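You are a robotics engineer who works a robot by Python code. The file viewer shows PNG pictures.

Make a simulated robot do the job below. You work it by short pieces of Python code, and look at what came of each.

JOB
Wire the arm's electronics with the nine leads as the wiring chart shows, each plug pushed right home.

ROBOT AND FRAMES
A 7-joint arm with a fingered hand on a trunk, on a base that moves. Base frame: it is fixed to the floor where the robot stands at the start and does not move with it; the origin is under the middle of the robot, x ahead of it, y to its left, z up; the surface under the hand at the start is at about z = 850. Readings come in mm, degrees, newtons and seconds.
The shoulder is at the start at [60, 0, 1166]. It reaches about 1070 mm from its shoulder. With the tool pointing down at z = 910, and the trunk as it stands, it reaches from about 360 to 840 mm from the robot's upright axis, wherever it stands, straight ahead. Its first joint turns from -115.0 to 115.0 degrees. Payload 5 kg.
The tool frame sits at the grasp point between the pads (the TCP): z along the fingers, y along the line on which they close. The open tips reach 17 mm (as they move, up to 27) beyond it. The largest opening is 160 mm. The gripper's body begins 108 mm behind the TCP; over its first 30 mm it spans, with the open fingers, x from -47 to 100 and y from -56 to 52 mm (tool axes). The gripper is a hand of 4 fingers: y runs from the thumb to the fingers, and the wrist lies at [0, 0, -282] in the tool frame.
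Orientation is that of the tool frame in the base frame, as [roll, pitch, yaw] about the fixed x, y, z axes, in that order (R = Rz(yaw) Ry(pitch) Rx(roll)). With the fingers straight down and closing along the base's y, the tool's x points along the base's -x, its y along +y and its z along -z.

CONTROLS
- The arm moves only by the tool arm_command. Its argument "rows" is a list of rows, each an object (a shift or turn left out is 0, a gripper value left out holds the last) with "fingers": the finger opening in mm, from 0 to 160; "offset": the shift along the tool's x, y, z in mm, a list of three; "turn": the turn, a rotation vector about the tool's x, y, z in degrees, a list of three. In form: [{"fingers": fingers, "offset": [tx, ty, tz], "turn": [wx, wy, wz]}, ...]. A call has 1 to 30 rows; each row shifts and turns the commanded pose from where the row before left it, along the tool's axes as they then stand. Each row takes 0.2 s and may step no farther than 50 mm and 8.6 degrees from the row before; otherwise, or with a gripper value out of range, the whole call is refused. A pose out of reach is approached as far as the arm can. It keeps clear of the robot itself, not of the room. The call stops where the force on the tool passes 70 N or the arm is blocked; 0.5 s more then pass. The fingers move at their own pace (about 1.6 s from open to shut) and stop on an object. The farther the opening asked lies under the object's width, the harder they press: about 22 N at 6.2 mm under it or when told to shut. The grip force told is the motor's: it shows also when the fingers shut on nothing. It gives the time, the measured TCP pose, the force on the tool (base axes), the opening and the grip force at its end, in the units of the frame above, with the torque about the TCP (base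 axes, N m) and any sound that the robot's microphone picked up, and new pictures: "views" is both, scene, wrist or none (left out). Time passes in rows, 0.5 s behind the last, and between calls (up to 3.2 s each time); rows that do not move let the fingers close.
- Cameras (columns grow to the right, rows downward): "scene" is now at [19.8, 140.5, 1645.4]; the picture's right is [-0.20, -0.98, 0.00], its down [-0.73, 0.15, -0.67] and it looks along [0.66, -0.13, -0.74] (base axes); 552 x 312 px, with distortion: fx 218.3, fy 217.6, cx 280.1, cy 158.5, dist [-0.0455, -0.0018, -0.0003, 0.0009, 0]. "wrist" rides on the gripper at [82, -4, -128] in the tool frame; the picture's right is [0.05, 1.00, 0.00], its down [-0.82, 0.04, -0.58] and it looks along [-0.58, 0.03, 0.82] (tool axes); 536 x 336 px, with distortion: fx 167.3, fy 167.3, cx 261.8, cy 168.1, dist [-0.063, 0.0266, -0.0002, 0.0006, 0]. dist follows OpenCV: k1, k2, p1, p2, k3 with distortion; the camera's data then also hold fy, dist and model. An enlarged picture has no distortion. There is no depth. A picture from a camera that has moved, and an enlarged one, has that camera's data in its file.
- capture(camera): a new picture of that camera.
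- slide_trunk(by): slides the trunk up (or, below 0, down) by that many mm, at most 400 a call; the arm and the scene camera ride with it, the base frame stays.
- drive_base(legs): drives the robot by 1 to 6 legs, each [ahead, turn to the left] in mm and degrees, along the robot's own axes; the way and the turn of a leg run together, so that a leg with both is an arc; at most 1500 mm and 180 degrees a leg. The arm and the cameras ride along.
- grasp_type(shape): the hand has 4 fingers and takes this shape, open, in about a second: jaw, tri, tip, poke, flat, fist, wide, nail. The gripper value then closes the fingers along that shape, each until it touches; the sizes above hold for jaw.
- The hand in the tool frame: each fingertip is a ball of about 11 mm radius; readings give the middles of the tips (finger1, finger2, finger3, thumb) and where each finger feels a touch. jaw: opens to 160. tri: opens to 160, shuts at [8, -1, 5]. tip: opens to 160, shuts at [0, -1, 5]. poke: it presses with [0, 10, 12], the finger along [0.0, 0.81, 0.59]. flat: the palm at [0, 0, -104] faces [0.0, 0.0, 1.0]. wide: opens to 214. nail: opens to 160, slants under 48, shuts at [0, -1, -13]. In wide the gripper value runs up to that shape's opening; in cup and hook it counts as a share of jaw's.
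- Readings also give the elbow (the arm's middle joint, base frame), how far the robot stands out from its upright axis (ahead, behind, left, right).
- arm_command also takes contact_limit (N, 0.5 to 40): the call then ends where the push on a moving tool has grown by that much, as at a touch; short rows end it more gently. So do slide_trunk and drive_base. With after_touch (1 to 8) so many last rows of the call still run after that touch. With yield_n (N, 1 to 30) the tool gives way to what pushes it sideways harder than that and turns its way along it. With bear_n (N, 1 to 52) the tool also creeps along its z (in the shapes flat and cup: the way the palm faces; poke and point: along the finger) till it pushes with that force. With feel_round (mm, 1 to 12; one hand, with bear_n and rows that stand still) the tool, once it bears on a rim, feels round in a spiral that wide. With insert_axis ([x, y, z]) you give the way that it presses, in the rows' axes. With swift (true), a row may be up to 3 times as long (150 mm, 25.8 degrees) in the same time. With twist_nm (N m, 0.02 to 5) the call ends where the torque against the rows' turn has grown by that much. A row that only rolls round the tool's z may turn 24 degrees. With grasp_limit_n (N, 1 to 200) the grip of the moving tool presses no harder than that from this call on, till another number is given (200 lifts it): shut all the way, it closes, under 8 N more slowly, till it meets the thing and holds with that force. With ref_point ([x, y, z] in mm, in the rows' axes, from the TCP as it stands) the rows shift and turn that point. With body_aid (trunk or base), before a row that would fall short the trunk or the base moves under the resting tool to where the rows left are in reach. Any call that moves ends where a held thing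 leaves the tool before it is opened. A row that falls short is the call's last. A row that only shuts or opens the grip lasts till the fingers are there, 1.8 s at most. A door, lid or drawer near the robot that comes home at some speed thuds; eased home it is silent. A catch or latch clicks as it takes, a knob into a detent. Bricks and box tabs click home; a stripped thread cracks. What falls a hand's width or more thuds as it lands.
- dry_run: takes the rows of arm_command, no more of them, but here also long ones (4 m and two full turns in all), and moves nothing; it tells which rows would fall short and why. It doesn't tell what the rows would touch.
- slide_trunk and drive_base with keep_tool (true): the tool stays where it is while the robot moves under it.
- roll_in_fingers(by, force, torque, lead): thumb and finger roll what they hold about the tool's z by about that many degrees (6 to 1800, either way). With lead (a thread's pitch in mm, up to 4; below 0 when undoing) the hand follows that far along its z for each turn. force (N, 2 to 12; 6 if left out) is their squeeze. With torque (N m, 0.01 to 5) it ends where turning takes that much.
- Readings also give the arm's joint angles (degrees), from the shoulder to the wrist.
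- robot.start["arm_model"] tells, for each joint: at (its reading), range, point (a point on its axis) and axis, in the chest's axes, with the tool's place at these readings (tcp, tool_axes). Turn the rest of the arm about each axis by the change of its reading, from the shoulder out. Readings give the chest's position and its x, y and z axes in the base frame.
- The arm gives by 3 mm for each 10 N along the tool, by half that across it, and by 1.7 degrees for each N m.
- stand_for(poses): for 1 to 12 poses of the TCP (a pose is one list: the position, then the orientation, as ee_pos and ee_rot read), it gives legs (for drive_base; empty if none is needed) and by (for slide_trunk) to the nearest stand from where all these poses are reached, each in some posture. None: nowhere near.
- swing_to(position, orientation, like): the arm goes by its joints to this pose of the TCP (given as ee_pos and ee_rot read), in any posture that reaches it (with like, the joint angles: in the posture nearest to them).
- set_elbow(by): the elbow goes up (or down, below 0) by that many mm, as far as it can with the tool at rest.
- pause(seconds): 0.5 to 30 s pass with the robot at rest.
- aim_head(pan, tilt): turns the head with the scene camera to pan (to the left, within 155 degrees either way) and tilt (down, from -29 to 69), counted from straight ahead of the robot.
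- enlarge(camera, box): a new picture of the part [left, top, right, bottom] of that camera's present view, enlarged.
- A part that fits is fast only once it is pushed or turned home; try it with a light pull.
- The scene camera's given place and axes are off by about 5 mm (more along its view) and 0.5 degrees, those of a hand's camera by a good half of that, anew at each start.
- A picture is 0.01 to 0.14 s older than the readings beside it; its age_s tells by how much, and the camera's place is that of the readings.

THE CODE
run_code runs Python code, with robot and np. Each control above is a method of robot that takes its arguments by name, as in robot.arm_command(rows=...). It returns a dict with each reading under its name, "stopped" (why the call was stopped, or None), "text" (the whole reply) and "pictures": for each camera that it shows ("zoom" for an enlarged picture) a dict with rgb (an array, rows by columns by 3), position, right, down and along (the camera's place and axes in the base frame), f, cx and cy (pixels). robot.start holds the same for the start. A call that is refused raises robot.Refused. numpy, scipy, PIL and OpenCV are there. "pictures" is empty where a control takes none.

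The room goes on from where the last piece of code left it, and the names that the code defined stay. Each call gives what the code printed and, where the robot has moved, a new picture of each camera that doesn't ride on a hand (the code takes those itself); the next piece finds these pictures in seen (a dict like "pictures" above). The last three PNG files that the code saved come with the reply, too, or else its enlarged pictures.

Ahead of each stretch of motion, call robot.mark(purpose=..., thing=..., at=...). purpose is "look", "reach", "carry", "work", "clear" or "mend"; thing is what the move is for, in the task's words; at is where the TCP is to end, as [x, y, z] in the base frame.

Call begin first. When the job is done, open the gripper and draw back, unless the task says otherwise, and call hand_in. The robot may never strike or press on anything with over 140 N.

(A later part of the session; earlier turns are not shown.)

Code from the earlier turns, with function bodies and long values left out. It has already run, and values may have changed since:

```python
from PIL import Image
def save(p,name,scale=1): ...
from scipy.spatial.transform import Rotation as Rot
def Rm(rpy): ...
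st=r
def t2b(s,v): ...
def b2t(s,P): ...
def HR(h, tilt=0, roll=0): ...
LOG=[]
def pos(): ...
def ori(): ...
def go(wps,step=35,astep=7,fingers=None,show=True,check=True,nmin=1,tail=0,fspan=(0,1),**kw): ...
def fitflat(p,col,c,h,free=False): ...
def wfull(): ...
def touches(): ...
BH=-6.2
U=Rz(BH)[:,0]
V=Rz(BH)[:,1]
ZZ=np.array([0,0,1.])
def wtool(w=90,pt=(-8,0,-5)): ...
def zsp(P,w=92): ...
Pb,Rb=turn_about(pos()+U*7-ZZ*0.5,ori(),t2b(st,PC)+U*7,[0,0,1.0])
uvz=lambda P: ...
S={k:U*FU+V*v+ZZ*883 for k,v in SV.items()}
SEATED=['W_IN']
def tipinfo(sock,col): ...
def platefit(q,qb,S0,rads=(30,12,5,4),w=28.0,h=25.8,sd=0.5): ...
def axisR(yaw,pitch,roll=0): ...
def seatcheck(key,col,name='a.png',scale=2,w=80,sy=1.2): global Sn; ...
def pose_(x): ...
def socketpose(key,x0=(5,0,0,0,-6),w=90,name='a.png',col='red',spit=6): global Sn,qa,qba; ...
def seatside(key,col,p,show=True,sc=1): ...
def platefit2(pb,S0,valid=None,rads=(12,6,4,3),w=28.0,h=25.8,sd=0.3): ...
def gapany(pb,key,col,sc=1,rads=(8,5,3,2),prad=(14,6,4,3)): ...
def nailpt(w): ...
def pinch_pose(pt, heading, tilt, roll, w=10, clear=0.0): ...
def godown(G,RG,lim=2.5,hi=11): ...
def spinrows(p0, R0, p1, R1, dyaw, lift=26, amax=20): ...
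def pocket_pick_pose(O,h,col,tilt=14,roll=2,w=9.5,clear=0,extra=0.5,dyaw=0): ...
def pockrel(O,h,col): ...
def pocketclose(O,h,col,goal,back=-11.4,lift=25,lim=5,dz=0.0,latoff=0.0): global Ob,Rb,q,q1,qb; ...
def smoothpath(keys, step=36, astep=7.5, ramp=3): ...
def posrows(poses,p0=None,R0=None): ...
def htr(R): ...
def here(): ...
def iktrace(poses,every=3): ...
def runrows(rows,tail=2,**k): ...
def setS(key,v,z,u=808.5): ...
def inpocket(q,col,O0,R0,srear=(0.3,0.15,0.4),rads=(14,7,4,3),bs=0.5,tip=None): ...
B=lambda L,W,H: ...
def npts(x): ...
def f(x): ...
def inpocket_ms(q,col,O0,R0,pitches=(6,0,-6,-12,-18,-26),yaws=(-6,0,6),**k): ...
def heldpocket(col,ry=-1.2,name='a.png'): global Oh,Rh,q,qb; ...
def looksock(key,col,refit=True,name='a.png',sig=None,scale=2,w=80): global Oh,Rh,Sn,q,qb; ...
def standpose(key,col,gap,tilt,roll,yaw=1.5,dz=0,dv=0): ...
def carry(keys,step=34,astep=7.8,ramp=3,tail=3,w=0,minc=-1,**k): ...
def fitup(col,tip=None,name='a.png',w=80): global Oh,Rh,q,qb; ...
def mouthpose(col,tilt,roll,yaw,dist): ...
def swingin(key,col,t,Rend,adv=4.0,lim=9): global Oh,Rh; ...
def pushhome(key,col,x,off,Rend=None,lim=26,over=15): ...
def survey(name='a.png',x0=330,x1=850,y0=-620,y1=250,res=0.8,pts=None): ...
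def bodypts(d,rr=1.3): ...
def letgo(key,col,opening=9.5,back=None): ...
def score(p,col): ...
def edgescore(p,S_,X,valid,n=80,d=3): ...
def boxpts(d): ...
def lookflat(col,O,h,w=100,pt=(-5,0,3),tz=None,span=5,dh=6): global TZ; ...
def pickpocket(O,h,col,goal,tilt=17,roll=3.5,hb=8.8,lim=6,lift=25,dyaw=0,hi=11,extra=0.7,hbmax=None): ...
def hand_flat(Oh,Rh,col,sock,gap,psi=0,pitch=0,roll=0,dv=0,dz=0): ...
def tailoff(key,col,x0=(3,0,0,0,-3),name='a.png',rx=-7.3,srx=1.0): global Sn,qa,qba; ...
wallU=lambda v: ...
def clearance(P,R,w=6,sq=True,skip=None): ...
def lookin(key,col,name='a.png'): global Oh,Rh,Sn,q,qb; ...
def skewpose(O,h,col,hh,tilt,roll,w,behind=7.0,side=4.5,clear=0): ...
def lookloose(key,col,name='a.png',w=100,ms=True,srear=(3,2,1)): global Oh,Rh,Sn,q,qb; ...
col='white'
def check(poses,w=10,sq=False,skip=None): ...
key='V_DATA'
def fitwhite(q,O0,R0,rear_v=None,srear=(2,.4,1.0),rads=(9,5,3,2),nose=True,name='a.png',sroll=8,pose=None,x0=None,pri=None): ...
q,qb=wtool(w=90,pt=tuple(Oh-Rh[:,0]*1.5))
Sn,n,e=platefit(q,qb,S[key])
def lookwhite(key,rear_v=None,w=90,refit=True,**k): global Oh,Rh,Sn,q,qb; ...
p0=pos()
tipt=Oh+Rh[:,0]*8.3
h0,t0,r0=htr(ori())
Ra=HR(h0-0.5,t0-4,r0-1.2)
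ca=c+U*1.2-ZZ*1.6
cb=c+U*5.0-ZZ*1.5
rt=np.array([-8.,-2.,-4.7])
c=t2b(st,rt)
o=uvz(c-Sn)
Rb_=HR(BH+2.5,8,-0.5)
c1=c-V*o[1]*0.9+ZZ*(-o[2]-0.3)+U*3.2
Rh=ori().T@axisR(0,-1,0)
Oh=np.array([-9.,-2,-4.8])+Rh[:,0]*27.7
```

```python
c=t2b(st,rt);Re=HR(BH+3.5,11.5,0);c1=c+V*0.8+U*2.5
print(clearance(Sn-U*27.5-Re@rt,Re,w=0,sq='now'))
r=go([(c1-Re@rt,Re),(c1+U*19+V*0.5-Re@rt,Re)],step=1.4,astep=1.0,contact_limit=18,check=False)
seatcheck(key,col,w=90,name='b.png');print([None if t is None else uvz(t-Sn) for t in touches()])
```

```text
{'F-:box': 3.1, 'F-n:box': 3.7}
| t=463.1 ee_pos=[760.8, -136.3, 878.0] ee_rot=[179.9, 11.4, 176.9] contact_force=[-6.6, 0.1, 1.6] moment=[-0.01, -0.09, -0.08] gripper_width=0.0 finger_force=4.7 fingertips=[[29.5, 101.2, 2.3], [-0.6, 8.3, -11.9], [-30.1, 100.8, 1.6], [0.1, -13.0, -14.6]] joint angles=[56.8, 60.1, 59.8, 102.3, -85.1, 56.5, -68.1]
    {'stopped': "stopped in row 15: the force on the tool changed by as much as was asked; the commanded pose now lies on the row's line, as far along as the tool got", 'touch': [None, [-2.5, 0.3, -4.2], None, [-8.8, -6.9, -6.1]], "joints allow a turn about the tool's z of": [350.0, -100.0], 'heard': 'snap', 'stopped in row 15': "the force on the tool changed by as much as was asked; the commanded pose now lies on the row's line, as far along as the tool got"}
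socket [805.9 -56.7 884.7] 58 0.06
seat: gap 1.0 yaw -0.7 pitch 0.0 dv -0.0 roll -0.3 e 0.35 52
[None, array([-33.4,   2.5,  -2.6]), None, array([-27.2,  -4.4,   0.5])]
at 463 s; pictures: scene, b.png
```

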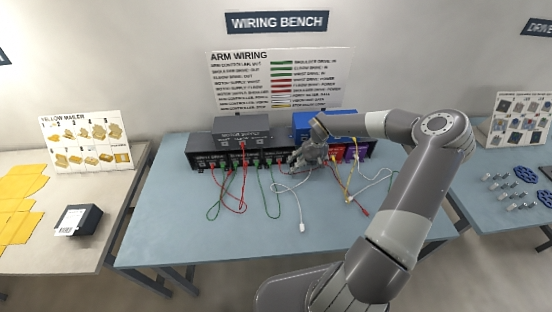

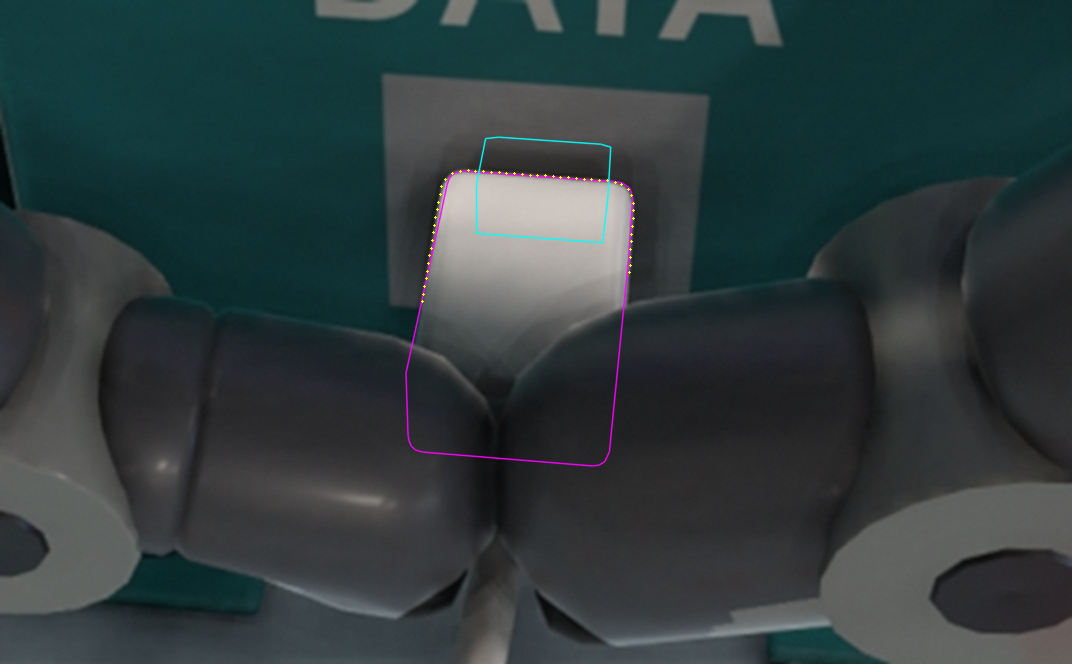

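```python
letgo(key,col);SEATED.append('V_DATA')
im,tp=survey(x0=380,x1=850,y0=-560,y1=380,res=0.8,pts=([650,-450,855],[470,-400,855],[700,-200,855],[500,-220,855],[700,-30,855],[500,40,855],[700,200,855],[560,220,855]))
pw=wfull();save(pw[0] if isinstance(pw,tuple) else pw,'b.png',2)
```

```text
pull 3.1 N None
at 465 s; pictures: scene, a.png, b.png
```

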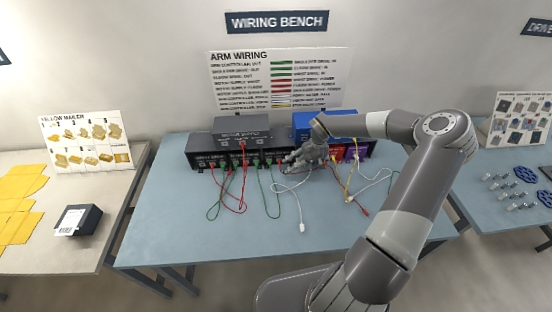

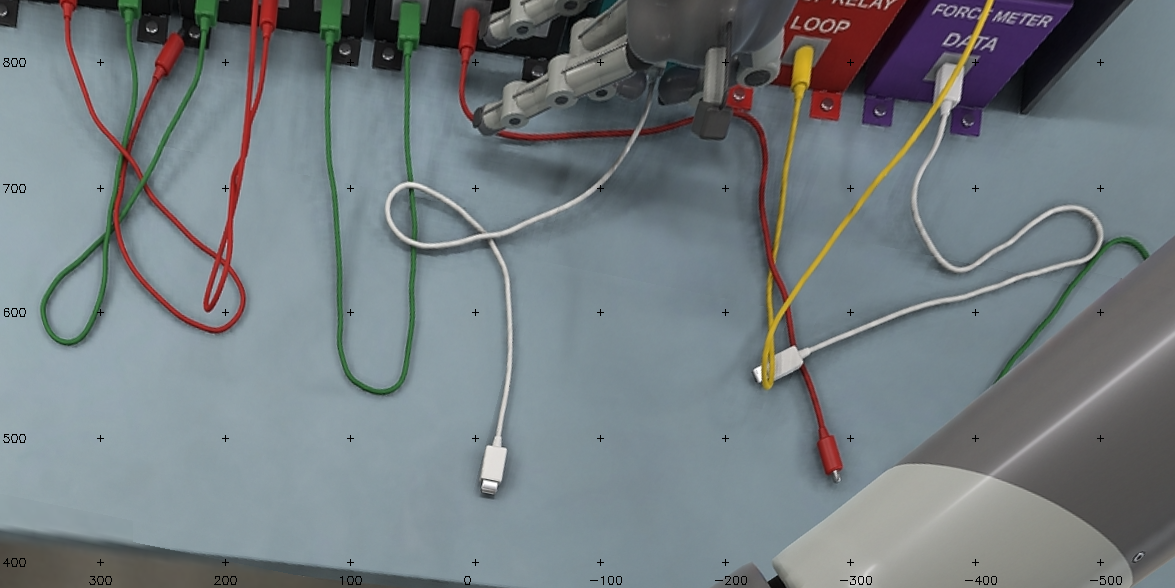

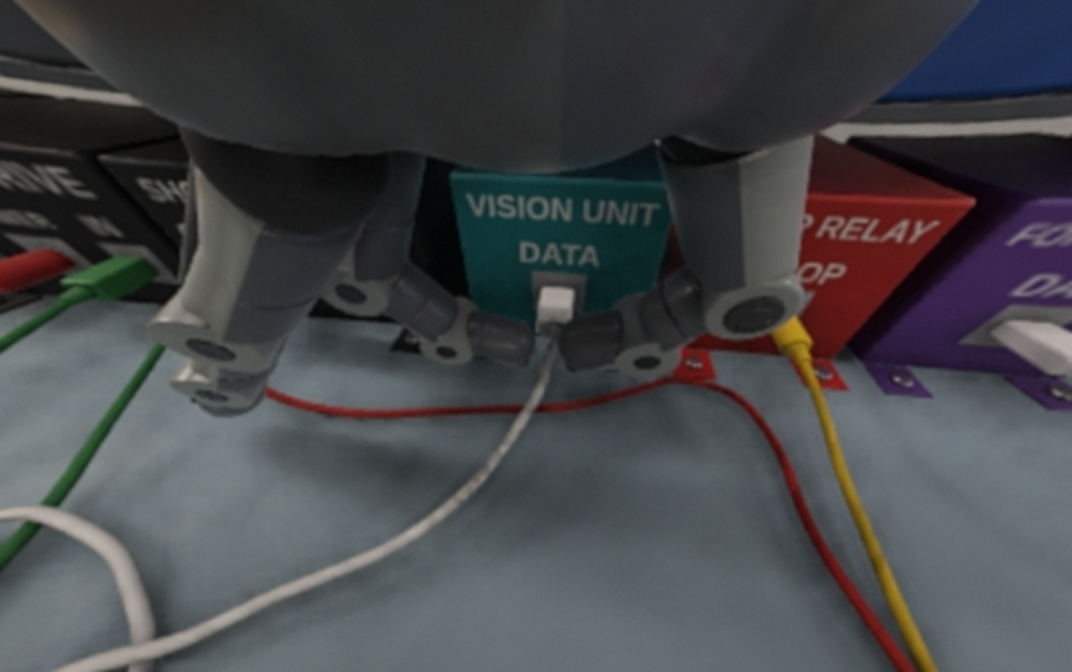

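```python
am=robot.start['arm_model'];print([j['range'] for j in am['joints']] if 'joints' in am else am)
for r_ in LOG[::9]:
    if 'joint angles' in r_: print(r_['t'],np.round(r_['ee_pos']),np.round(htr(Rm(r_['ee_rot']))),np.round(r_['joint angles']),np.round(r_['elbow']))
p=zsp([480,-15,855],w=45);save(p,'a.png',2)
O,h,_,e=fitflat(p,'white',(480,-14),172);print(O,h,e)
qa,qba=wtool(w=120,pt=tuple(b2t(st,np.array([560,-230,870.]))));save(qa,'b.png',2)
```

```text
{'at': [2.32, 2.23, 43.66, 97.36, -31.15, 97.22, -78.0], 'range': [[-112.0, 112.0], [-18.0, 155.0], [-147.0, 147.0], [2.0, 147.0], [-164.0, 164.0], [-164.0, 164.0], [-172.0, 172.0]], 'point': [[60.0, -0.1, -99.9], [60.0, -0.2, 0.1], [64.5, -0.4, 116.0], [104.7, 25.3, 385.5], [203.0, 111.0, 405.0], [400.5, 286.2, 363.3], [400.6, 286.2, 293.3]], 'axis': [[0.0, 0.0001, -1.0], [0.0405, 0.9992, 0.0001], [0.0389, -0.0017, 0.9992], [-0.66, 0.7508, 0.027], [0.7391, 0.6553, -0.1559], [-0.1798, 0.847, -0.5002], [0.0001, -0.0001, -1.0]], 'slides': [False, False, False, False, False, False, False], 'tcp': [400.6, 286.2, 81.6], 'tool_axes': [[-1.0, 0.0002, -0.0001], [0.0002, 1.0, -0.0001], [0.0001, -0.0001, -1.0]]}
2.5 [ 512.  287. 1247.] [-0. -0. -0.] [  2.   2.  44.  97. -31.  97. -78.] [ 215.   28. 1553.]
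16.0 [644. 374. 872.] [-108.   30.    3.] [-37.  66.  17.  58. -62. 105.  43.] [ 459.  232. 1290.]
32.6 [601. 383. 854.] [-107.   20.    4.] [-34.  56.  22.  79. -55.  81.  62.] [ 449.  200. 1352.]
49.4 [771. 297. 862.] [35. 24.  7.] [ 12.  56.  46.  99. -68.  28. -65.] [ 506.  -44. 1360.]
66.7 [810. 271. 881.] [ 0. 26.  4.] [ -7.  47.  26.  97. -73.  30. -19.] [ 476.   53. 1404.]
82.7 [698. 191. 882.] [-22.  12.   3.] [  2.  39.  30. 111. -60.  38. -15.] [ 438.   12. 1445.]
99.0 [799. 312. 871.] [ 2. 10. -8.] [-14.  59.  30.  72. -64.  66. -53.] [ 506.  103. 1336.]
117.8 [660. 292. 857.] [-163.   20.    5.] [-24.  57.  10.  74. -32.  83.  86.] [ 481.  153. 1344.]
132.6 [686. 250. 858.] [-131.   15.    5.] [-22.  52.  12.  84. -41.  70.  66.] [ 473.  131. 1374.]
145.3 [683. 261. 883.] [-127.   20.    5.] [-25.  53.  11.  79. -45.  81.  60.] [ 466.  151. 1371.]
164.1 [642.  75. 853.] [-30.  21.   4.] [-10.  31.   7. 131. -95.  18.  39.] [ 399.   45. 1479.]
182.8 [783.  54. 877.] [-3. 16.  2.] [ 21.  44.  34. 105. -60.  33. -50.] [ 456.  -88. 1419.]
199.8 [770. 120. 882.] [-2. 26.  4.] [  1.  37.  16. 114. -78.  13.  -8.] [ 434.   11. 1452.]
216.3 [658. -97. 852.] [10. 18.  5.] [ 55.  42.  41. 125. -61.  17. -74.] [ 353. -211. 1438.]
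236.2 [795. 167. 878.] [-5. 26.  3.] [ -6.  41.  15. 107. -72.  20. -12.] [ 453.   41. 1436.]
251.9 [795. 411. 854.] [36. 12.  3.] [-11.  65.  38.  68. -56.  56. -87.] [ 524.   94. 1302.]
268.0 [651. 462. 875.] [-114.   14.    2.] [-44.  64.   6.  56. -38.  88.  50.] [ 431.  253. 1303.]
296.5 [ 666. -107.  851.] [ 0. 15.  3.] [  76.   77.   76.  123. -116.   70.  -60.] [ 306. -358. 1245.]
314.2 [ 617. -247.  869.] [-34.  10.   2.] [  87.   72.   75.  120. -110.   74.  -44.] [ 226. -368. 1281.]
331.3 [ 552. -329.  851.] [-164.   17.    4.] [  82.   75.   71.  104. -114.  103.   62.] [ 259. -367. 1259.]
353.9 [ 566. -349.  867.] [51. 10.  6.] [  94.   74.   72.  100.  -87.   82. -166.] [ 184. -376. 1268.]
371.0 [ 731. -363.  880.] [-4. 11.  8.] [  77.   77.   72.   82.  -87.   74. -108.] [ 292. -360. 1246.]
388.7 [ 728. -319. 1001.] [-3.  9.  2.] [  76.   64.   78.   87.  -87.   84. -106.] [ 293. -334. 1330.]
407.0 [693. -20. 880.] [-25.   4.   3.] [ 55.  66.  71. 112. -96.  72. -34.] [ 404. -272. 1316.]
431.2 [521.  68. 866.] [-132.    4.    7.] [ 43.  53.  68. 138. -99.  66. 109.] [ 429. -188. 1393.]
445.0 [578. -53. 875.] [-85.  10.   6.] [  58.   48.   64.  135. -100.   59.   48.] [ 359. -233. 1421.]
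464.8 [ 756. -136.  878.] [-3. 11.  0.] [ 57.  60.  60. 103. -85.  56. -68.] [ 384. -270. 1350.]
[464.35 -12.   853.95] 169.60725430897475 0.29524521098279966
at 465 s; pictures: a.png, b.png
```

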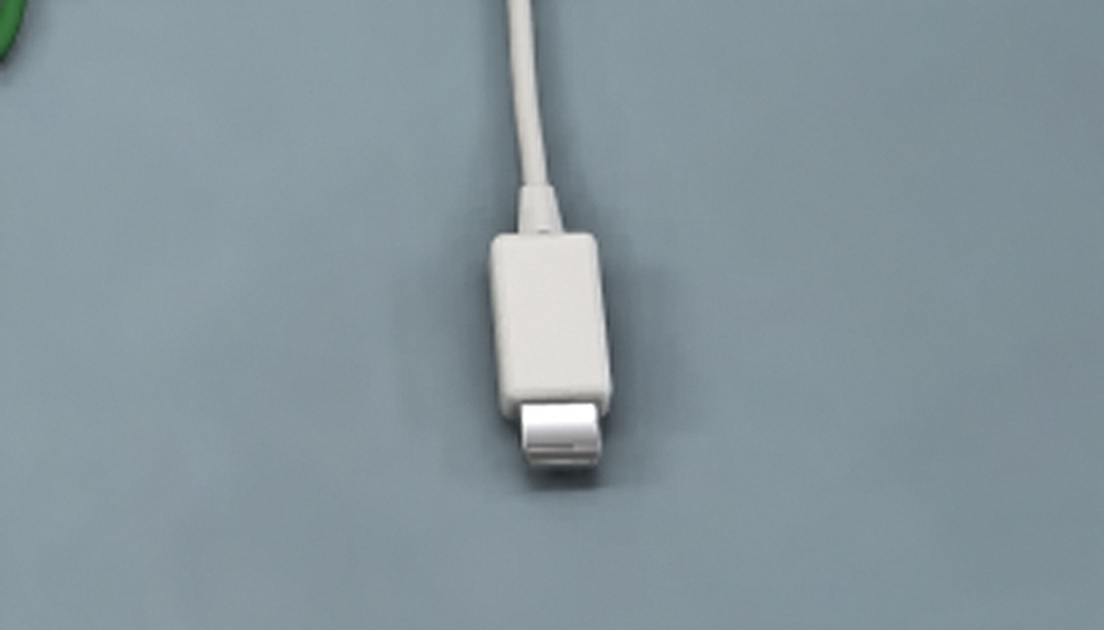

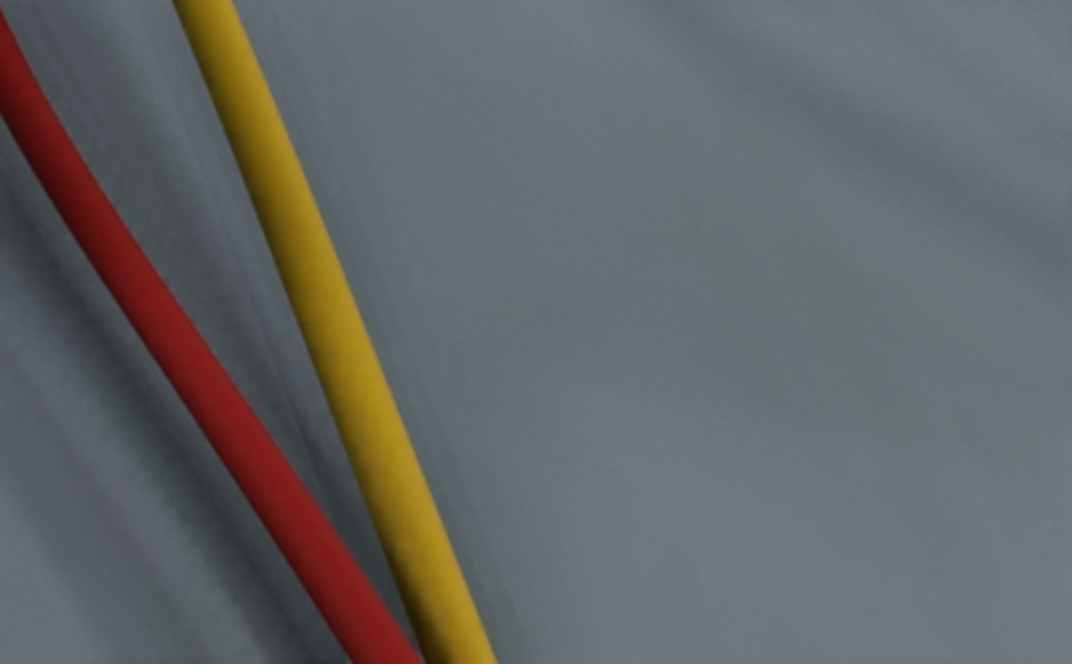

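```python
col='white';key='VISION';O=O+[-2.5,-3,0];h=h-360
G,RG=pocket_pick_pose(O,h,col,tilt=10,roll=6.5,clear=15)
p0=pos();h0,t0,r0=htr(ori())
robot.mark(purpose='reach',thing='white plug for ARM CONTROLLER VISION',at=[float(v) for v in G-[0,0,15]])
keys=[(p0-U*12+ZZ*24,h0,t0,r0),(np.array([660,-100,935.]),-28,6,2),(np.array([580,-55,930.]),-100,4,4),(G+[12,-4,40],h+16,8,6),(G,h,10,6.5)]
poses=smoothpath([here()]+keys,step=30,astep=8.2);iktrace(poses,every=4)
rows,ok=check(poses,skip='V_DATA')
if ok:
    r=runrows(rows,tail=2)
    O,h,im=lookflat(col,O,h,w=110,pt=(-15,0,12),span=6);Image.fromarray(im).resize((1072,672)).save('b.png')
```

```text
0 [ 754. -135.  884.] [ 58.  59.  60. 104. -85.  56. -68.] 0.0
4 [ 680. -108.  926.] [ 63.  50.  65. 115. -80.  59. -45.] 0.0
8 [629. -82. 933.] [ 64.  44.  67. 123. -77.  57.  -8.] 0.0
12 [593. -63. 930.] [ 62.  39.  66. 129. -74.  54.  30.] 0.0
16 [560. -47. 923.] [ 57.  34.  63. 133. -72.  53.  66.] 0.0
20 [528. -35. 911.] [ 52.  33.  58. 134. -68.  54.  98.] 0.0
24 [502. -25. 881.] [ 47.  37.  52. 134. -64.  53. 126.] 0.0
26 [497. -24. 866.] [ 45.  39.  49. 134. -64.  52. 132.] 0.0
27 every row is in reach {}
| t=470.7 ee_pos=[495.6, -26.1, 866.7] ee_rot=[173.2, 9.8, -11.3] contact_force=[-0.8, 0.3, -0.1] moment=[0.02, -0.01, -0.01] gripper_width=8.5 finger_force=0.1 fingertips=[[29.8, 124.0, -14.0], [-0.4, 14.9, -12.3], [-29.9, 124.7, -13.6], [-0.3, -16.9, -14.3]] joint angles=[44.7, 38.2, 48.8, 133.8, -63.9, 51.1, 132.0]
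    {'mean force': [-0.01, 0.37, 0.03], "joints allow a turn about the tool's z of": [180.0, -310.0]}
plug [463.24 -13.99 853.95] -190.5 e 0.14 bias 0.2 62 back,lat,nailh [-9.3  1.5 13.8]
at 471 s; pictures: scene, b.png
```

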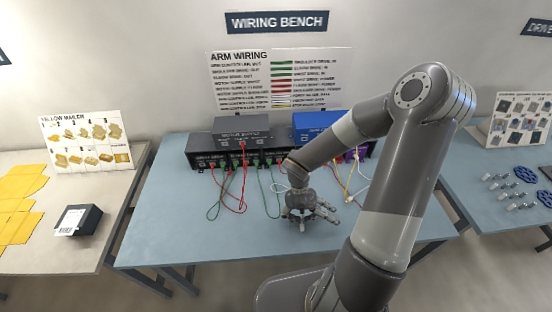

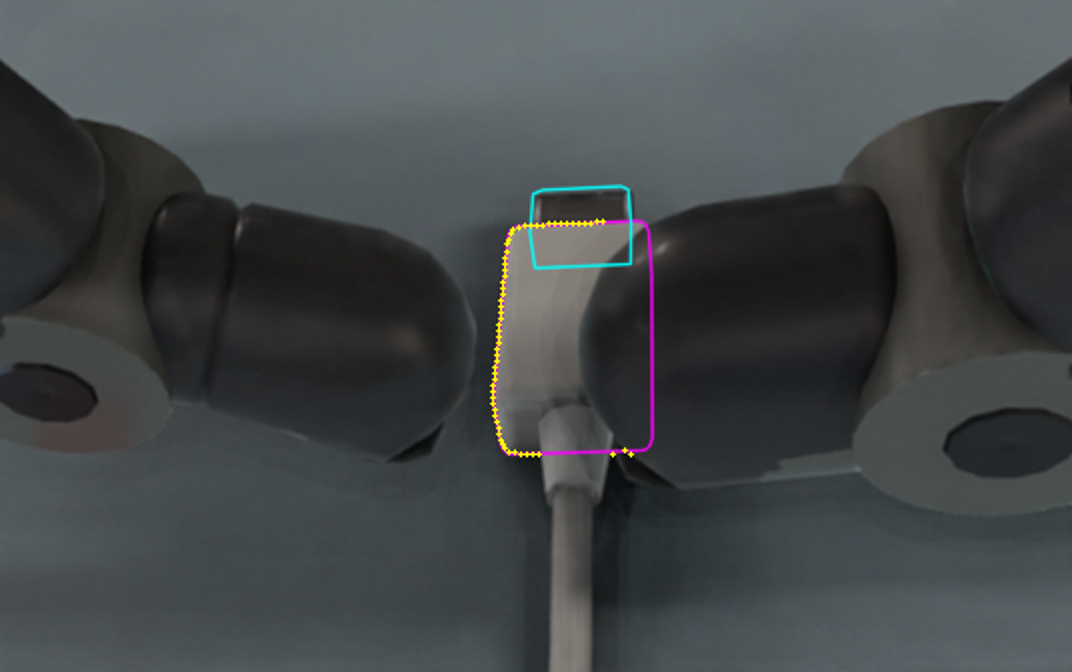

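```python
pickpocket(O,h,col,key,tilt=10,roll=6.5,hb=8,hbmax=11,lim=5,hi=10)
save(q,'b.png',2)
R0=Rb@Rot.from_euler('xy',[4,-3],degrees=True).as_matrix();O0=np.array([-9.5,-1.8,-4.7])+R0[:,0]*27.7
Oh,Rh,im,x=fitwhite(q,O0,R0,srear=(.4,.4,.15),rads=(16,9,4,2))
```

```text
| t=473.1 ee_pos=[498.0, -23.6, 851.2] ee_rot=[173.3, 9.9, -11.7] contact_force=[-0.1, -0.5, 0.2] moment=[0.0, -0.01, -0.01] gripper_width=8.9 finger_force=0.1 fingertips=[[29.8, 124.0, -14.0], [-0.4, 14.9, -12.3], [-29.9, 124.7, -13.6], [-0.3, -16.9, -14.3]] joint angles=[43.2, 40.6, 47.1, 133.1, -66.4, 50.2, 134.9]
    {'stopped': "stopped in row 5: the force on the tool changed by as much as was asked; the commanded pose now lies on the row's line, as far along as the tool got", 'touch': [None, None, None, [8.1, -17.8, -2.1]], "joints allow a turn about the tool's z of": [170.0, -310.0], 'stopped in row 5': "the force on the tool changed by as much as was asked; the commanded pose now lies on the row's line, as far along as the tool got"}
[None, None, None, array([509.4,  -7.7, 849.8])]
plug [462.75 -15.58 853.09] -191.0 e 0.18 bias 1.4 64 back,lat,nailh [-11.4  -0.1  -1.6]
rel [-11.4  -0.1  10.4] hb now 9.7 touch z 849.1 nail z 849.1
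| t=474.6 ee_pos=[497.4, -23.0, 850.1] ee_rot=[173.3, 9.9, -11.7] contact_force=[-0.6, -0.2, -0.5] moment=[0.02, -0.03, 0.01] gripper_width=0.0 finger_force=4.9 fingertips=[[30.0, 113.1, -5.3], [0.4, 7.3, -11.7], [-30.5, 112.7, -6.2], [-0.2, -12.8, -13.5]] joint angles=[43.2, 40.5, 47.1, 133.3, -66.4, 50.1, 135.0]
    {'touch': [None, [-3.1, 0.1, -4.5], None, [-4.0, -4.0, -4.4]], "joints allow a turn about the tool's z of": [170.0, -310.0]}
| t=475.8 ee_pos=[498.6, -24.3, 876.8] ee_rot=[173.3, 9.9, -11.7] contact_force=[-0.6, -0.7, -0.4] moment=[-0.05, -0.01, 0.0] gripper_width=0.0 finger_force=4.7 fingertips=[[30.1, 101.2, 2.5], [0.5, 7.9, -10.8], [-30.2, 101.3, 1.3], [-0.2, -12.8, -13.5]] joint angles=[45.7, 37.1, 50.3, 133.6, -62.5, 52.4, 130.7]
    {'touch': [None, [-3.4, 1.5, -5.2], None, [-4.2, -3.1, -5.3]], "joints allow a turn about the tool's z of": [180.0, -310.0]}
bench rear [-9.  -0.4 -1.5] held rear [-8.9 -1.4 -1.4] [ -0.1  -0.2  -0.1  -0.3 -27.3   1. ] 0.23 0.3 65 level tilt -17.0
rear [-9.3 -1.6 -4.7] e 0.26 39 dw 0.52 level tilt 8.6 roll 2.2 pitch -1.7
at 476 s; pictures: scene, b.png, a.png
```

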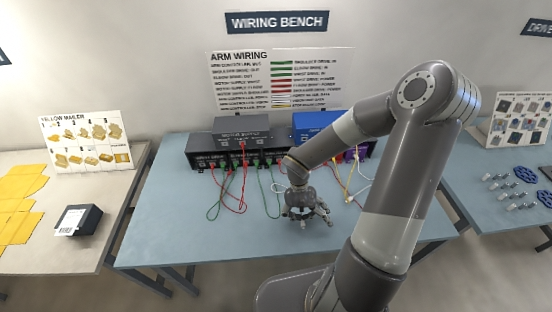

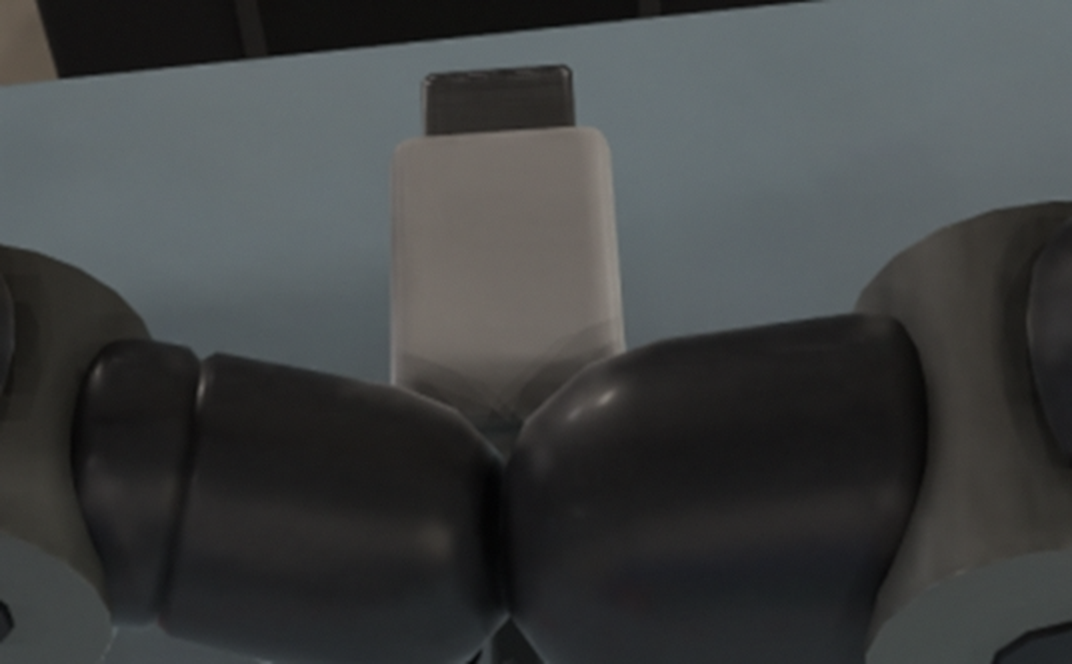

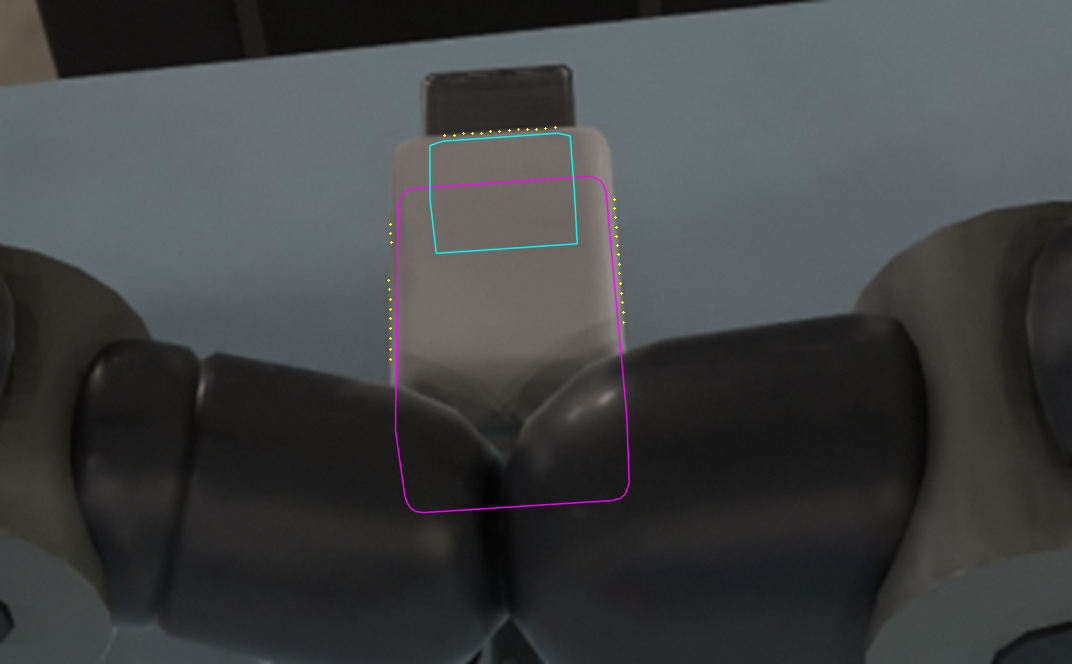

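```python
import io,contextlib
def fitwhite_ms(q,R0,rear=(-9.6,-1.8,-4.8),pitches=np.arange(6,-27,-4),yaws=(-5,0,5),name='a.png',**k):
    best=None
    for pi in pitches:
        for ya in yaws:
            R=R0@Rot.from_euler('yz',[pi,ya],degrees=True).as_matrix();f_=io.StringIO()
            with contextlib.redirect_stdout(f_): O_,R_,im,x=fitwhite(q,np.array(rear)+R[:,0]*27.7,R,name=None,**k)
            s=f_.getvalue();w_=s.split(' e ')[1].split();sc=int(w_[1])-30*float(w_[0])
            if best is None or sc>best[0]: best=(sc,O_,R_,im,s)
    print(best[4].strip());Image.fromarray(best[3]).save(name);return best[1],best[2]
Oh,Rh=fitwhite_ms(q,Rh,yaws=(0,),srear=(.3,.4,.15))
R1=HR(BH+0.5,7,4);P1=S[key]+ZZ*2-U*20-R1@(Oh+Rh[:,0]*8.8);print(P1,clearance(P1,R1,w=0,sq='now'))
p0=pos();hh=htr(ori())[0];hh=hh-360 if hh>0 else hh
def carry2(keys,h0=None,step=34,astep=7.8,tail=3,minc=-1,skip=None,fingers=None,frow=0,**k):
    k0=list(here())
    if h0 is not None: k0[1]=k0[1]+360*round((h0-k0[1])/360)
    poses=smoothpath([tuple(k0)]+keys,step=step,astep=astep);iktrace(poses,every=5)
    rows,ok=check(poses,w=st['gripper_width'] if fingers is None else fingers,sq='now' if st['gripper_width']<7.5 else False,skip=skip)
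    assert ok
    if fingers is not None: rows[frow]['fingers']=fingers
    return runrows(rows,tail=tail,**k)
keys=[(p0+np.array([8,-6,50]),-170,8,6),(np.array([560,-70,975.]),-100,6,5),(P1-U*70+V*12,-22,7,4),(P1,BH+0.5,7,4)]
r=carry2(keys,h0=-190,step=30,astep=8.2)
Sn=S[key]+ZZ*2
q,qb=wtool(w=90,pt=tuple(Oh-Rh[:,0]*1.5));save(q,'b.png',2)
Oh,Rh=fitwhite_ms(q,Rh,pitches=(4,0,-4,-8,-12),srear=(.3,.4,.15))
Sn,n,e=platefit(q,qb,Sn);print(uvz(Sn),n,e);t=tipinfo(Sn,col)
```

```text
rear [-10.7  -1.4  -5. ] e 0.25 61 dw 0.33 level tilt 0.3 roll 2.1 pitch -10.0
[ 716.66 -248.2   998.72] {}
0 [499. -24. 881.] [ 46.  37.  51. 133. -63.  53. 129.] 0.0
5 [519. -39. 935.] [ 56.  29.  63. 135. -64.  56.  93.] 0.0
10 [551. -67. 964.] [ 68.  29.  72. 134. -67.  56.  51.] 0.0
15 [ 591. -126.  983.] [ 79.  36.  77. 128. -71.  58.   1.] 0.0
20 [ 641. -206.  995.] [ 83.  47.  76. 114. -74.  66. -56.] 0.0
25 [ 717. -248.  999.] [ 73.  56.  72.  95. -75.  76. -95.] 0.0
26 every row is in reach {}
| t=481.7 ee_pos=[715.6, -249.6, 998.0] ee_rot=[176.1, 7.2, 173.6] contact_force=[-0.1, -0.3, 0.1] moment=[0.02, 0.0, 0.01] gripper_width=0.0 finger_force=5.6 fingertips=[[30.1, 101.2, 2.5], [0.3, 8.4, -13.0], [-30.2, 101.3, 1.3], [0.4, -11.9, -13.6]] joint angles=[73.8, 56.2, 72.0, 95.7, -75.4, 75.4, -94.9]
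    {'mean force': [0.01, -0.16, -0.4], 'touch': [None, [-4.3, 1.7, -4.8], None, [-4.3, -3.6, -5.0]], "joints allow a turn about the tool's z of": [360.0, -70.0]}
rear [-11.   -1.6  -5.1] e 0.2 72 dw 0.45 level tilt -5.2 roll 0.3 pitch -12.5
[ 804.5 -169.9 1009.5] 61 0.08533349745052415
tip u,v,z [-20.4  -0.9   2.7] yaw,pitch,roll [  3.  -12.5   0.3] F [-0.1 -0.3  0.1]
at 482 s; pictures: scene, b.png, a.png
```

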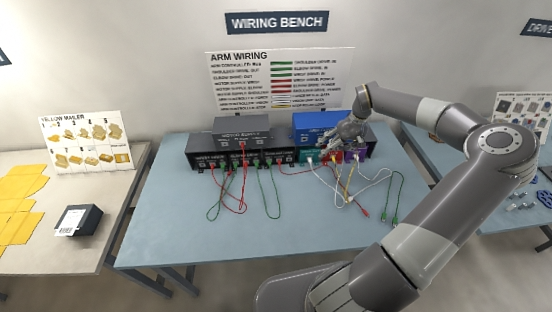

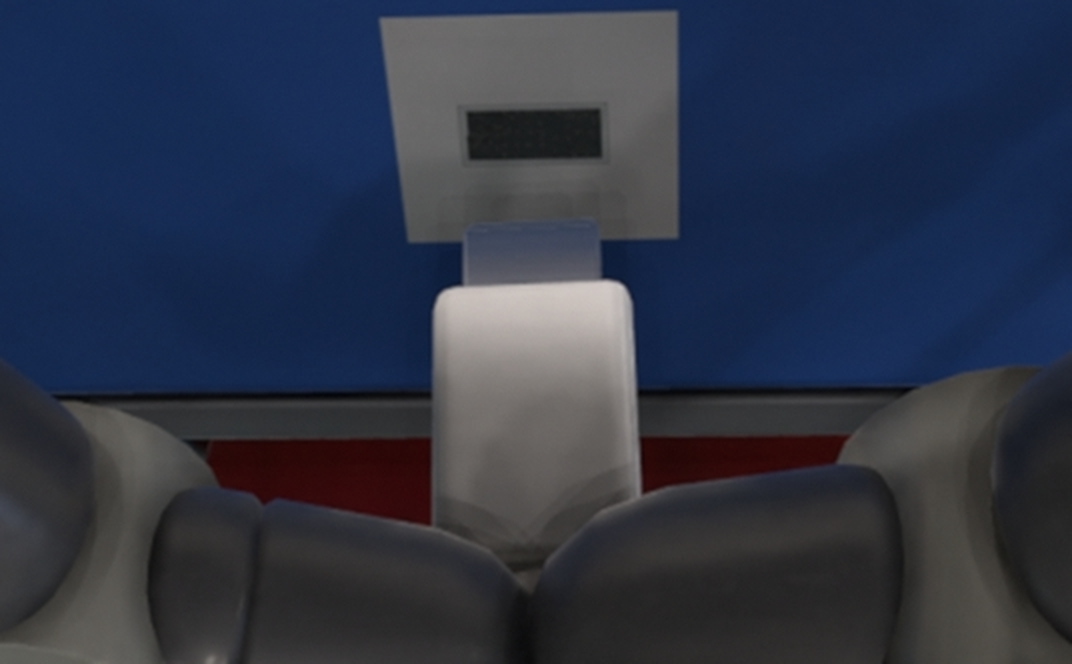

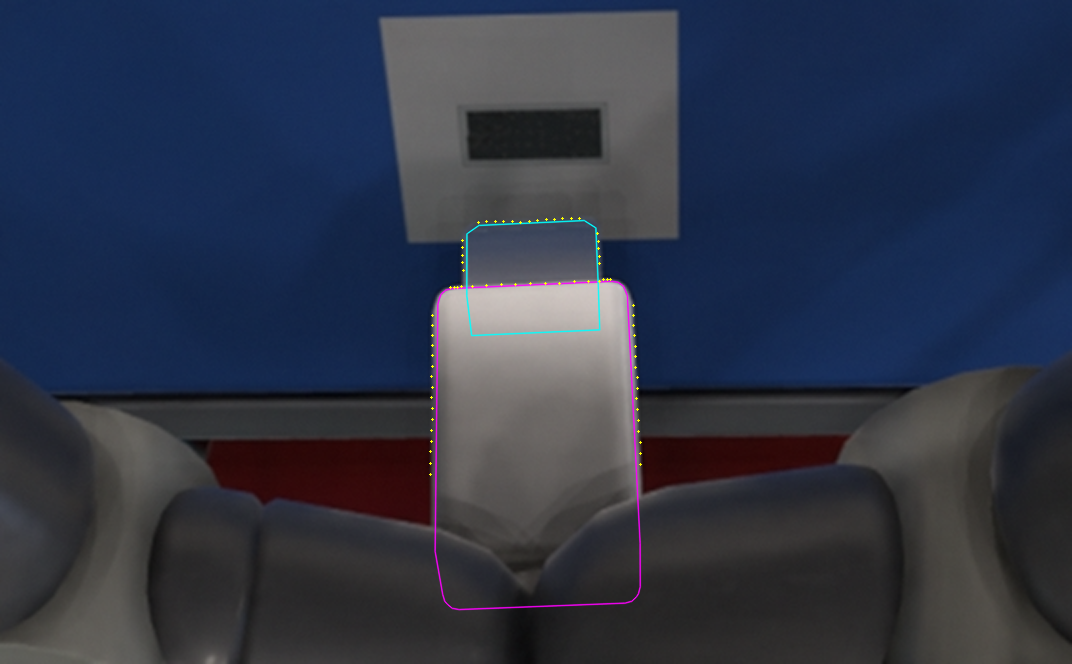

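```python
S[key]=Sn.copy()
P1,R1=hand_flat(Oh,Rh,col,Sn,2.8,psi=2.0,pitch=-6.5,roll=0.3,dz=-1.0);print(P1,np.round(htr(R1),1),clearance(P1,R1,w=0,sq='now'),clearance(P1+U*5,R1,w=0,sq='now'))
r=go([(P1,R1)],step=3,astep=1.5,tail=2,contact_limit=4)
t=lookwhite(key,srear=(.3,.4,.15))
```

```text
[ 731.89 -249.5   999.17] [-7.3  1.1  3.6] {} {'F-:box': 3.7, 'F-n:box': 4.5}
| t=483.7 ee_pos=[732.1, -249.0, 999.3] ee_rot=[176.1, 1.1, 172.7] contact_force=[-0.5, -0.3, -0.7] moment=[0.0, -0.02, -0.02] gripper_width=0.0 finger_force=5.1 fingertips=[[30.1, 101.2, 2.5], [0.3, 8.4, -13.0], [-30.2, 101.3, 1.3], [0.4, -11.9, -13.6]] joint angles=[66.1, 57.0, 67.4, 86.3, -74.8, 84.5, -100.2]
    {'mean force': [0.15, -0.02, -0.62], 'touch': [None, [-3.4, 1.2, -5.4], None, [-4.2, -4.2, -5.2]], "joints allow a turn about the tool's z of": [360.0, -70.0]}
rear [-10.8  -1.7  -5.1] e 0.23 72 dw 0.4 level tilt -6.1 roll 0.7 pitch -7.7
[ 806.2 -170.7 1009. ] 61 0.07
tip u,v,z [-3.4  0.9 -0.2] yaw,pitch,roll [ 2.1 -7.7  0.7] F [-0.5 -0.4 -0.7]
at 484 s; pictures: scene, b.png, a.png
```

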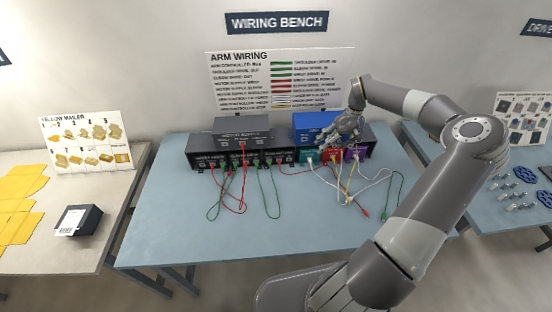

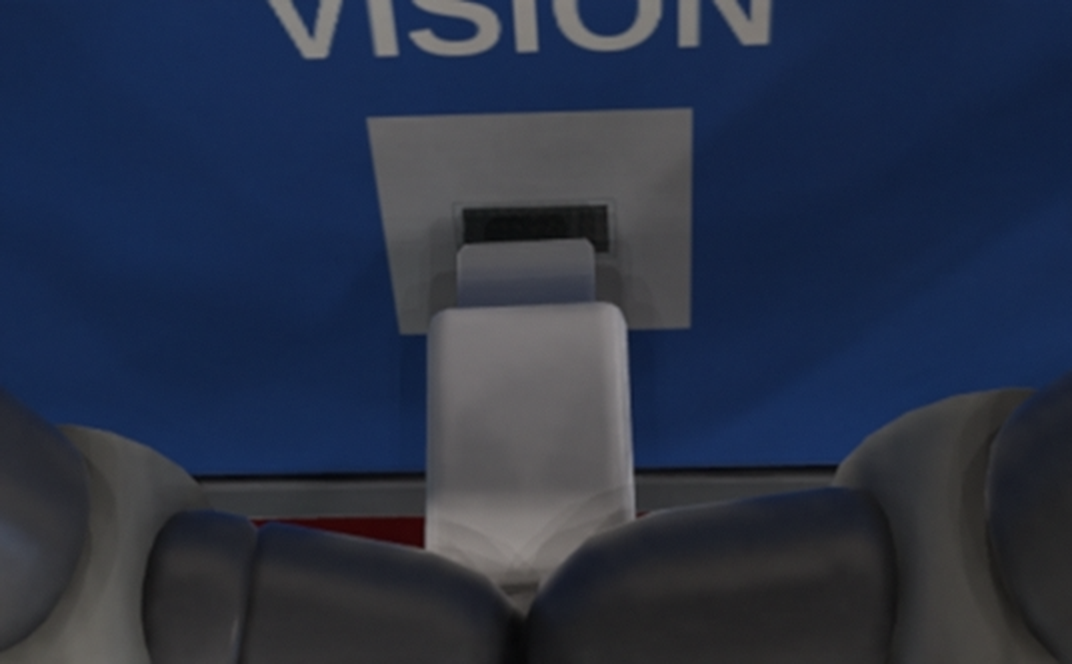

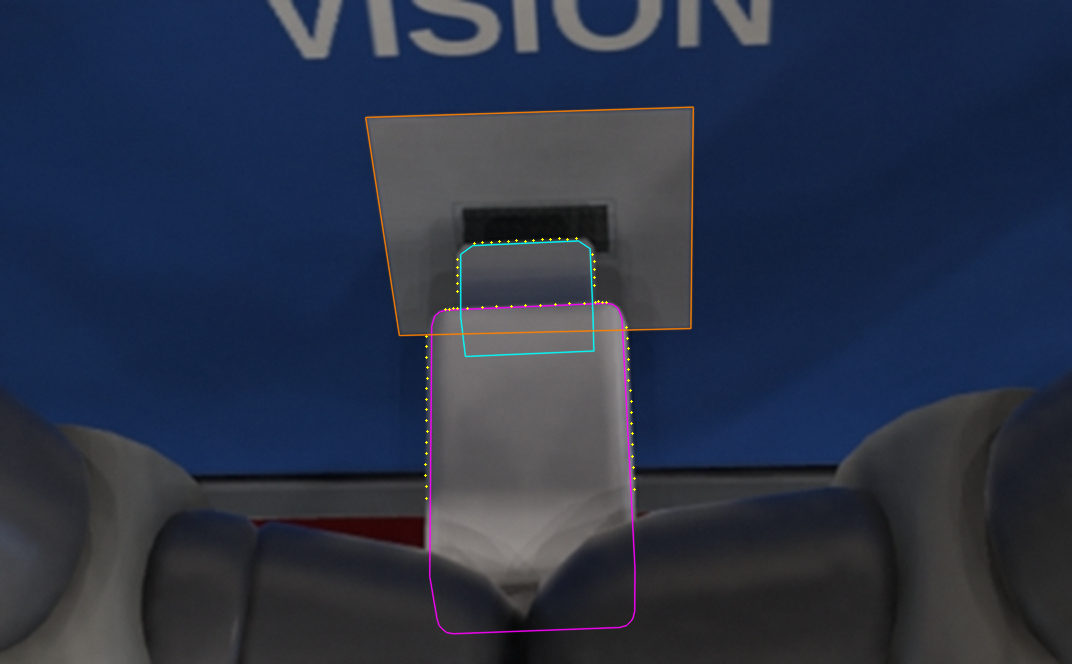

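```python
robot.mark(purpose='work',thing='push white plug home in ARM CONTROLLER VISION',at=[float(v) for v in Sn-U*35-ZZ*5])
p0=pos()
r=go([(p0+U*2-V*0.9-ZZ*0.7,None),(p0+U*7.5-V*0.9-ZZ*0.6,None)],step=1.2,tail=2,contact_limit=4,check=False)
t=lookwhite(key,srear=(.5,.4,.15),nose=False)
```

```text
| t=485.9 ee_pos=[739.2, -250.9, 997.9] ee_rot=[176.1, 1.0, 172.7] contact_force=[-4.0, 0.3, -1.3] moment=[-0.02, -0.03, 0.02] gripper_width=0.0 finger_force=4.8 fingertips=[[30.1, 101.2, 2.5], [-0.2, 7.9, -11.2], [-30.2, 101.3, 1.3], [0.4, -11.9, -13.6]] joint angles=[65.0, 57.5, 66.8, 84.8, -74.9, 85.0, -100.9]
    {'mean force': [-3.53, 0.72, -1.06], 'touch': [None, [-3.5, 1.0, -4.8], None, [-3.8, -4.0, -5.0]], "joints allow a turn about the tool's z of": [360.0, -70.0]}
rear [-10.8  -1.5  -5.1] e 0.04 49 dw 0.41 level tilt -4.9 roll 0.4 pitch -6.4
[ 804.7 -170.  1008.5] 61 0.08
tip u,v,z [ 2.6  0.2 -1.8] yaw,pitch,roll [ 2.7 -6.4  0.4] F [-4.  -0.1 -1.3]
at 486 s; pictures: scene, b.png, a.png
```

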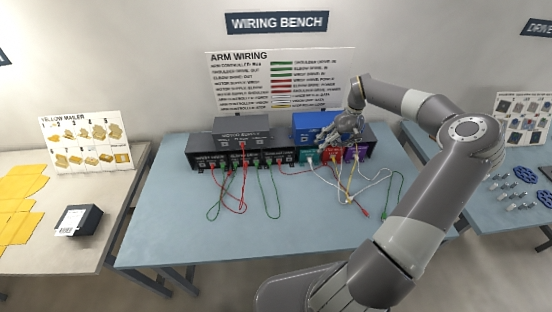

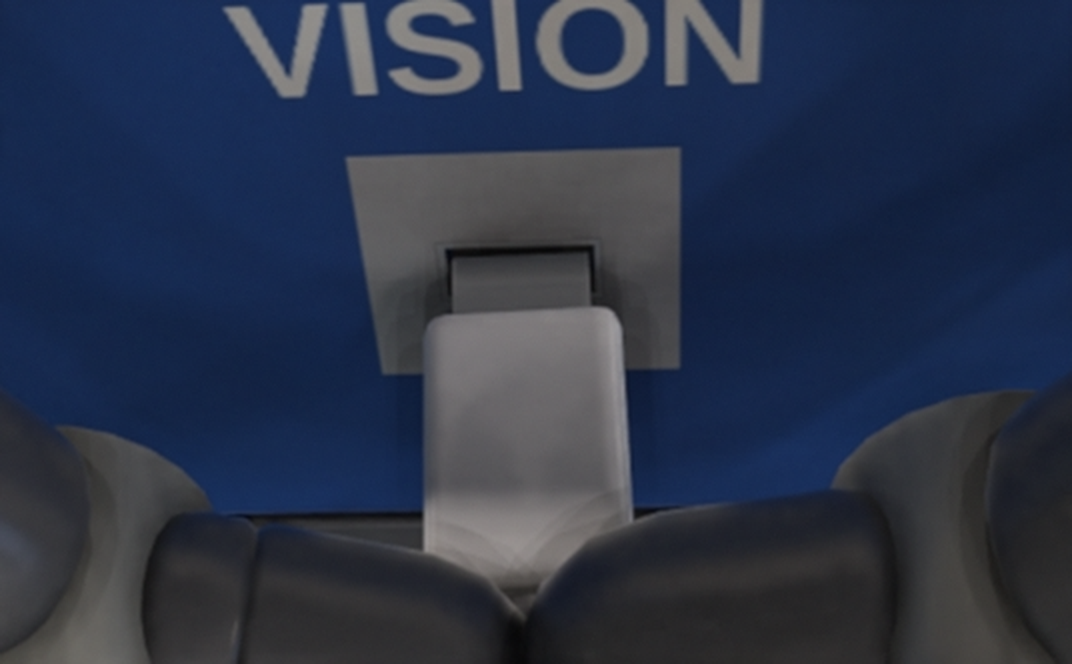

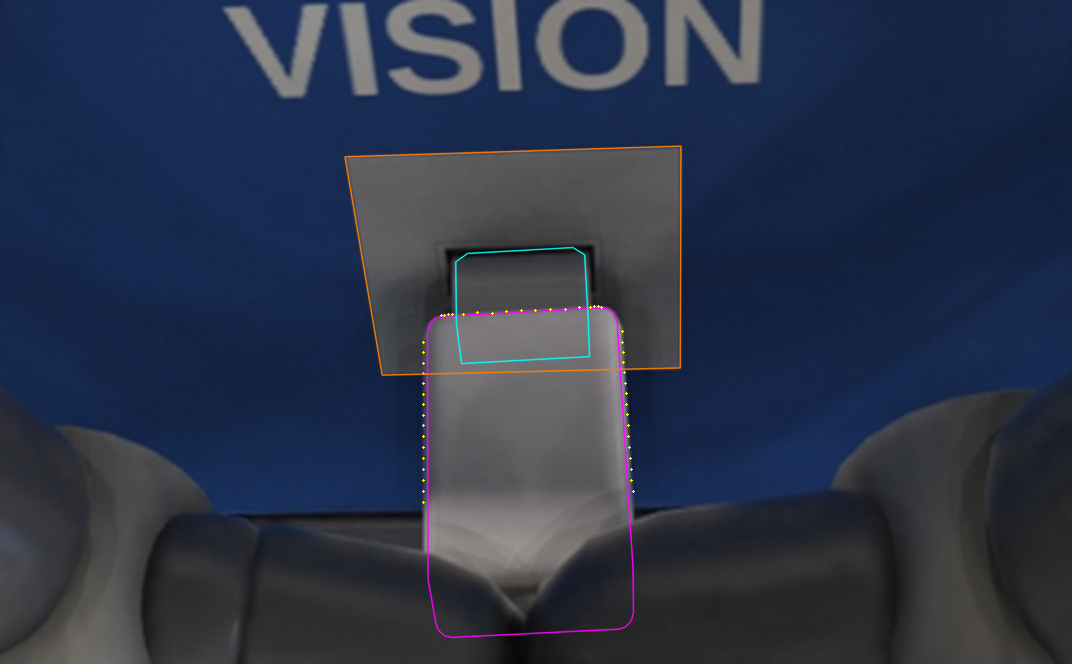

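```python
rt=np.array([-8.,-1.7,-4.9]);c=t2b(st,rt);o=uvz(c-Sn);print(o)
Rb_=HR(BH+1.5,6,3.3);c1=c-V*o[1]*0.9+ZZ*(-o[2]-0.3)+U*3.0
r=go([(c1-Rb_@rt,Rb_)],step=1.0,astep=0.8,tail=2,contact_limit=7,check=False)
Rh=ori().T@axisR(0,-1,0);Oh=np.array([-9.5,-1.7,-4.9])+Rh[:,0]*27.7
t=lookwhite(key,srear=(1,.4,.15),nose=False);print(uvz(t2b(st,rt)-Sn))
```

```text
[-36.4  -1.6  -6.1]
| t=488.1 ee_pos=[740.2, -250.4, 1003.6] ee_rot=[176.7, 6.0, 175.1] contact_force=[-5.4, -0.3, -1.5] moment=[0.01, 0.04, 0.02] gripper_width=0.0 finger_force=4.8 fingertips=[[30.1, 101.2, 2.5], [-0.2, 7.9, -11.2], [-30.2, 101.3, 1.3], [-0.4, -13.3, -12.8]] joint angles=[68.5, 56.6, 69.4, 89.3, -75.0, 78.8, -99.1]
    {'mean force': [-5.71, 0.4, -1.62], 'touch': [None, [-4.1, 0.9, -4.0], None, [-5.1, -3.6, -3.7]], "joints allow a turn about the tool's z of": [360.0, -70.0]}
rear [-10.   -2.3  -4.9] e 0.19 47 dw 0.38 level tilt 9.6 roll -0.4 pitch 3.4
[ 805.6 -172.4 1009.2] 61 0.1
tip u,v,z [ 4.   0.4 -2.1] yaw,pitch,roll [ 2.5  3.4 -0.4] F [-5.3 -0.9 -1.5]
[-34.4  -0.6  -0.1]
at 488 s; pictures: scene, b.png, a.png
```

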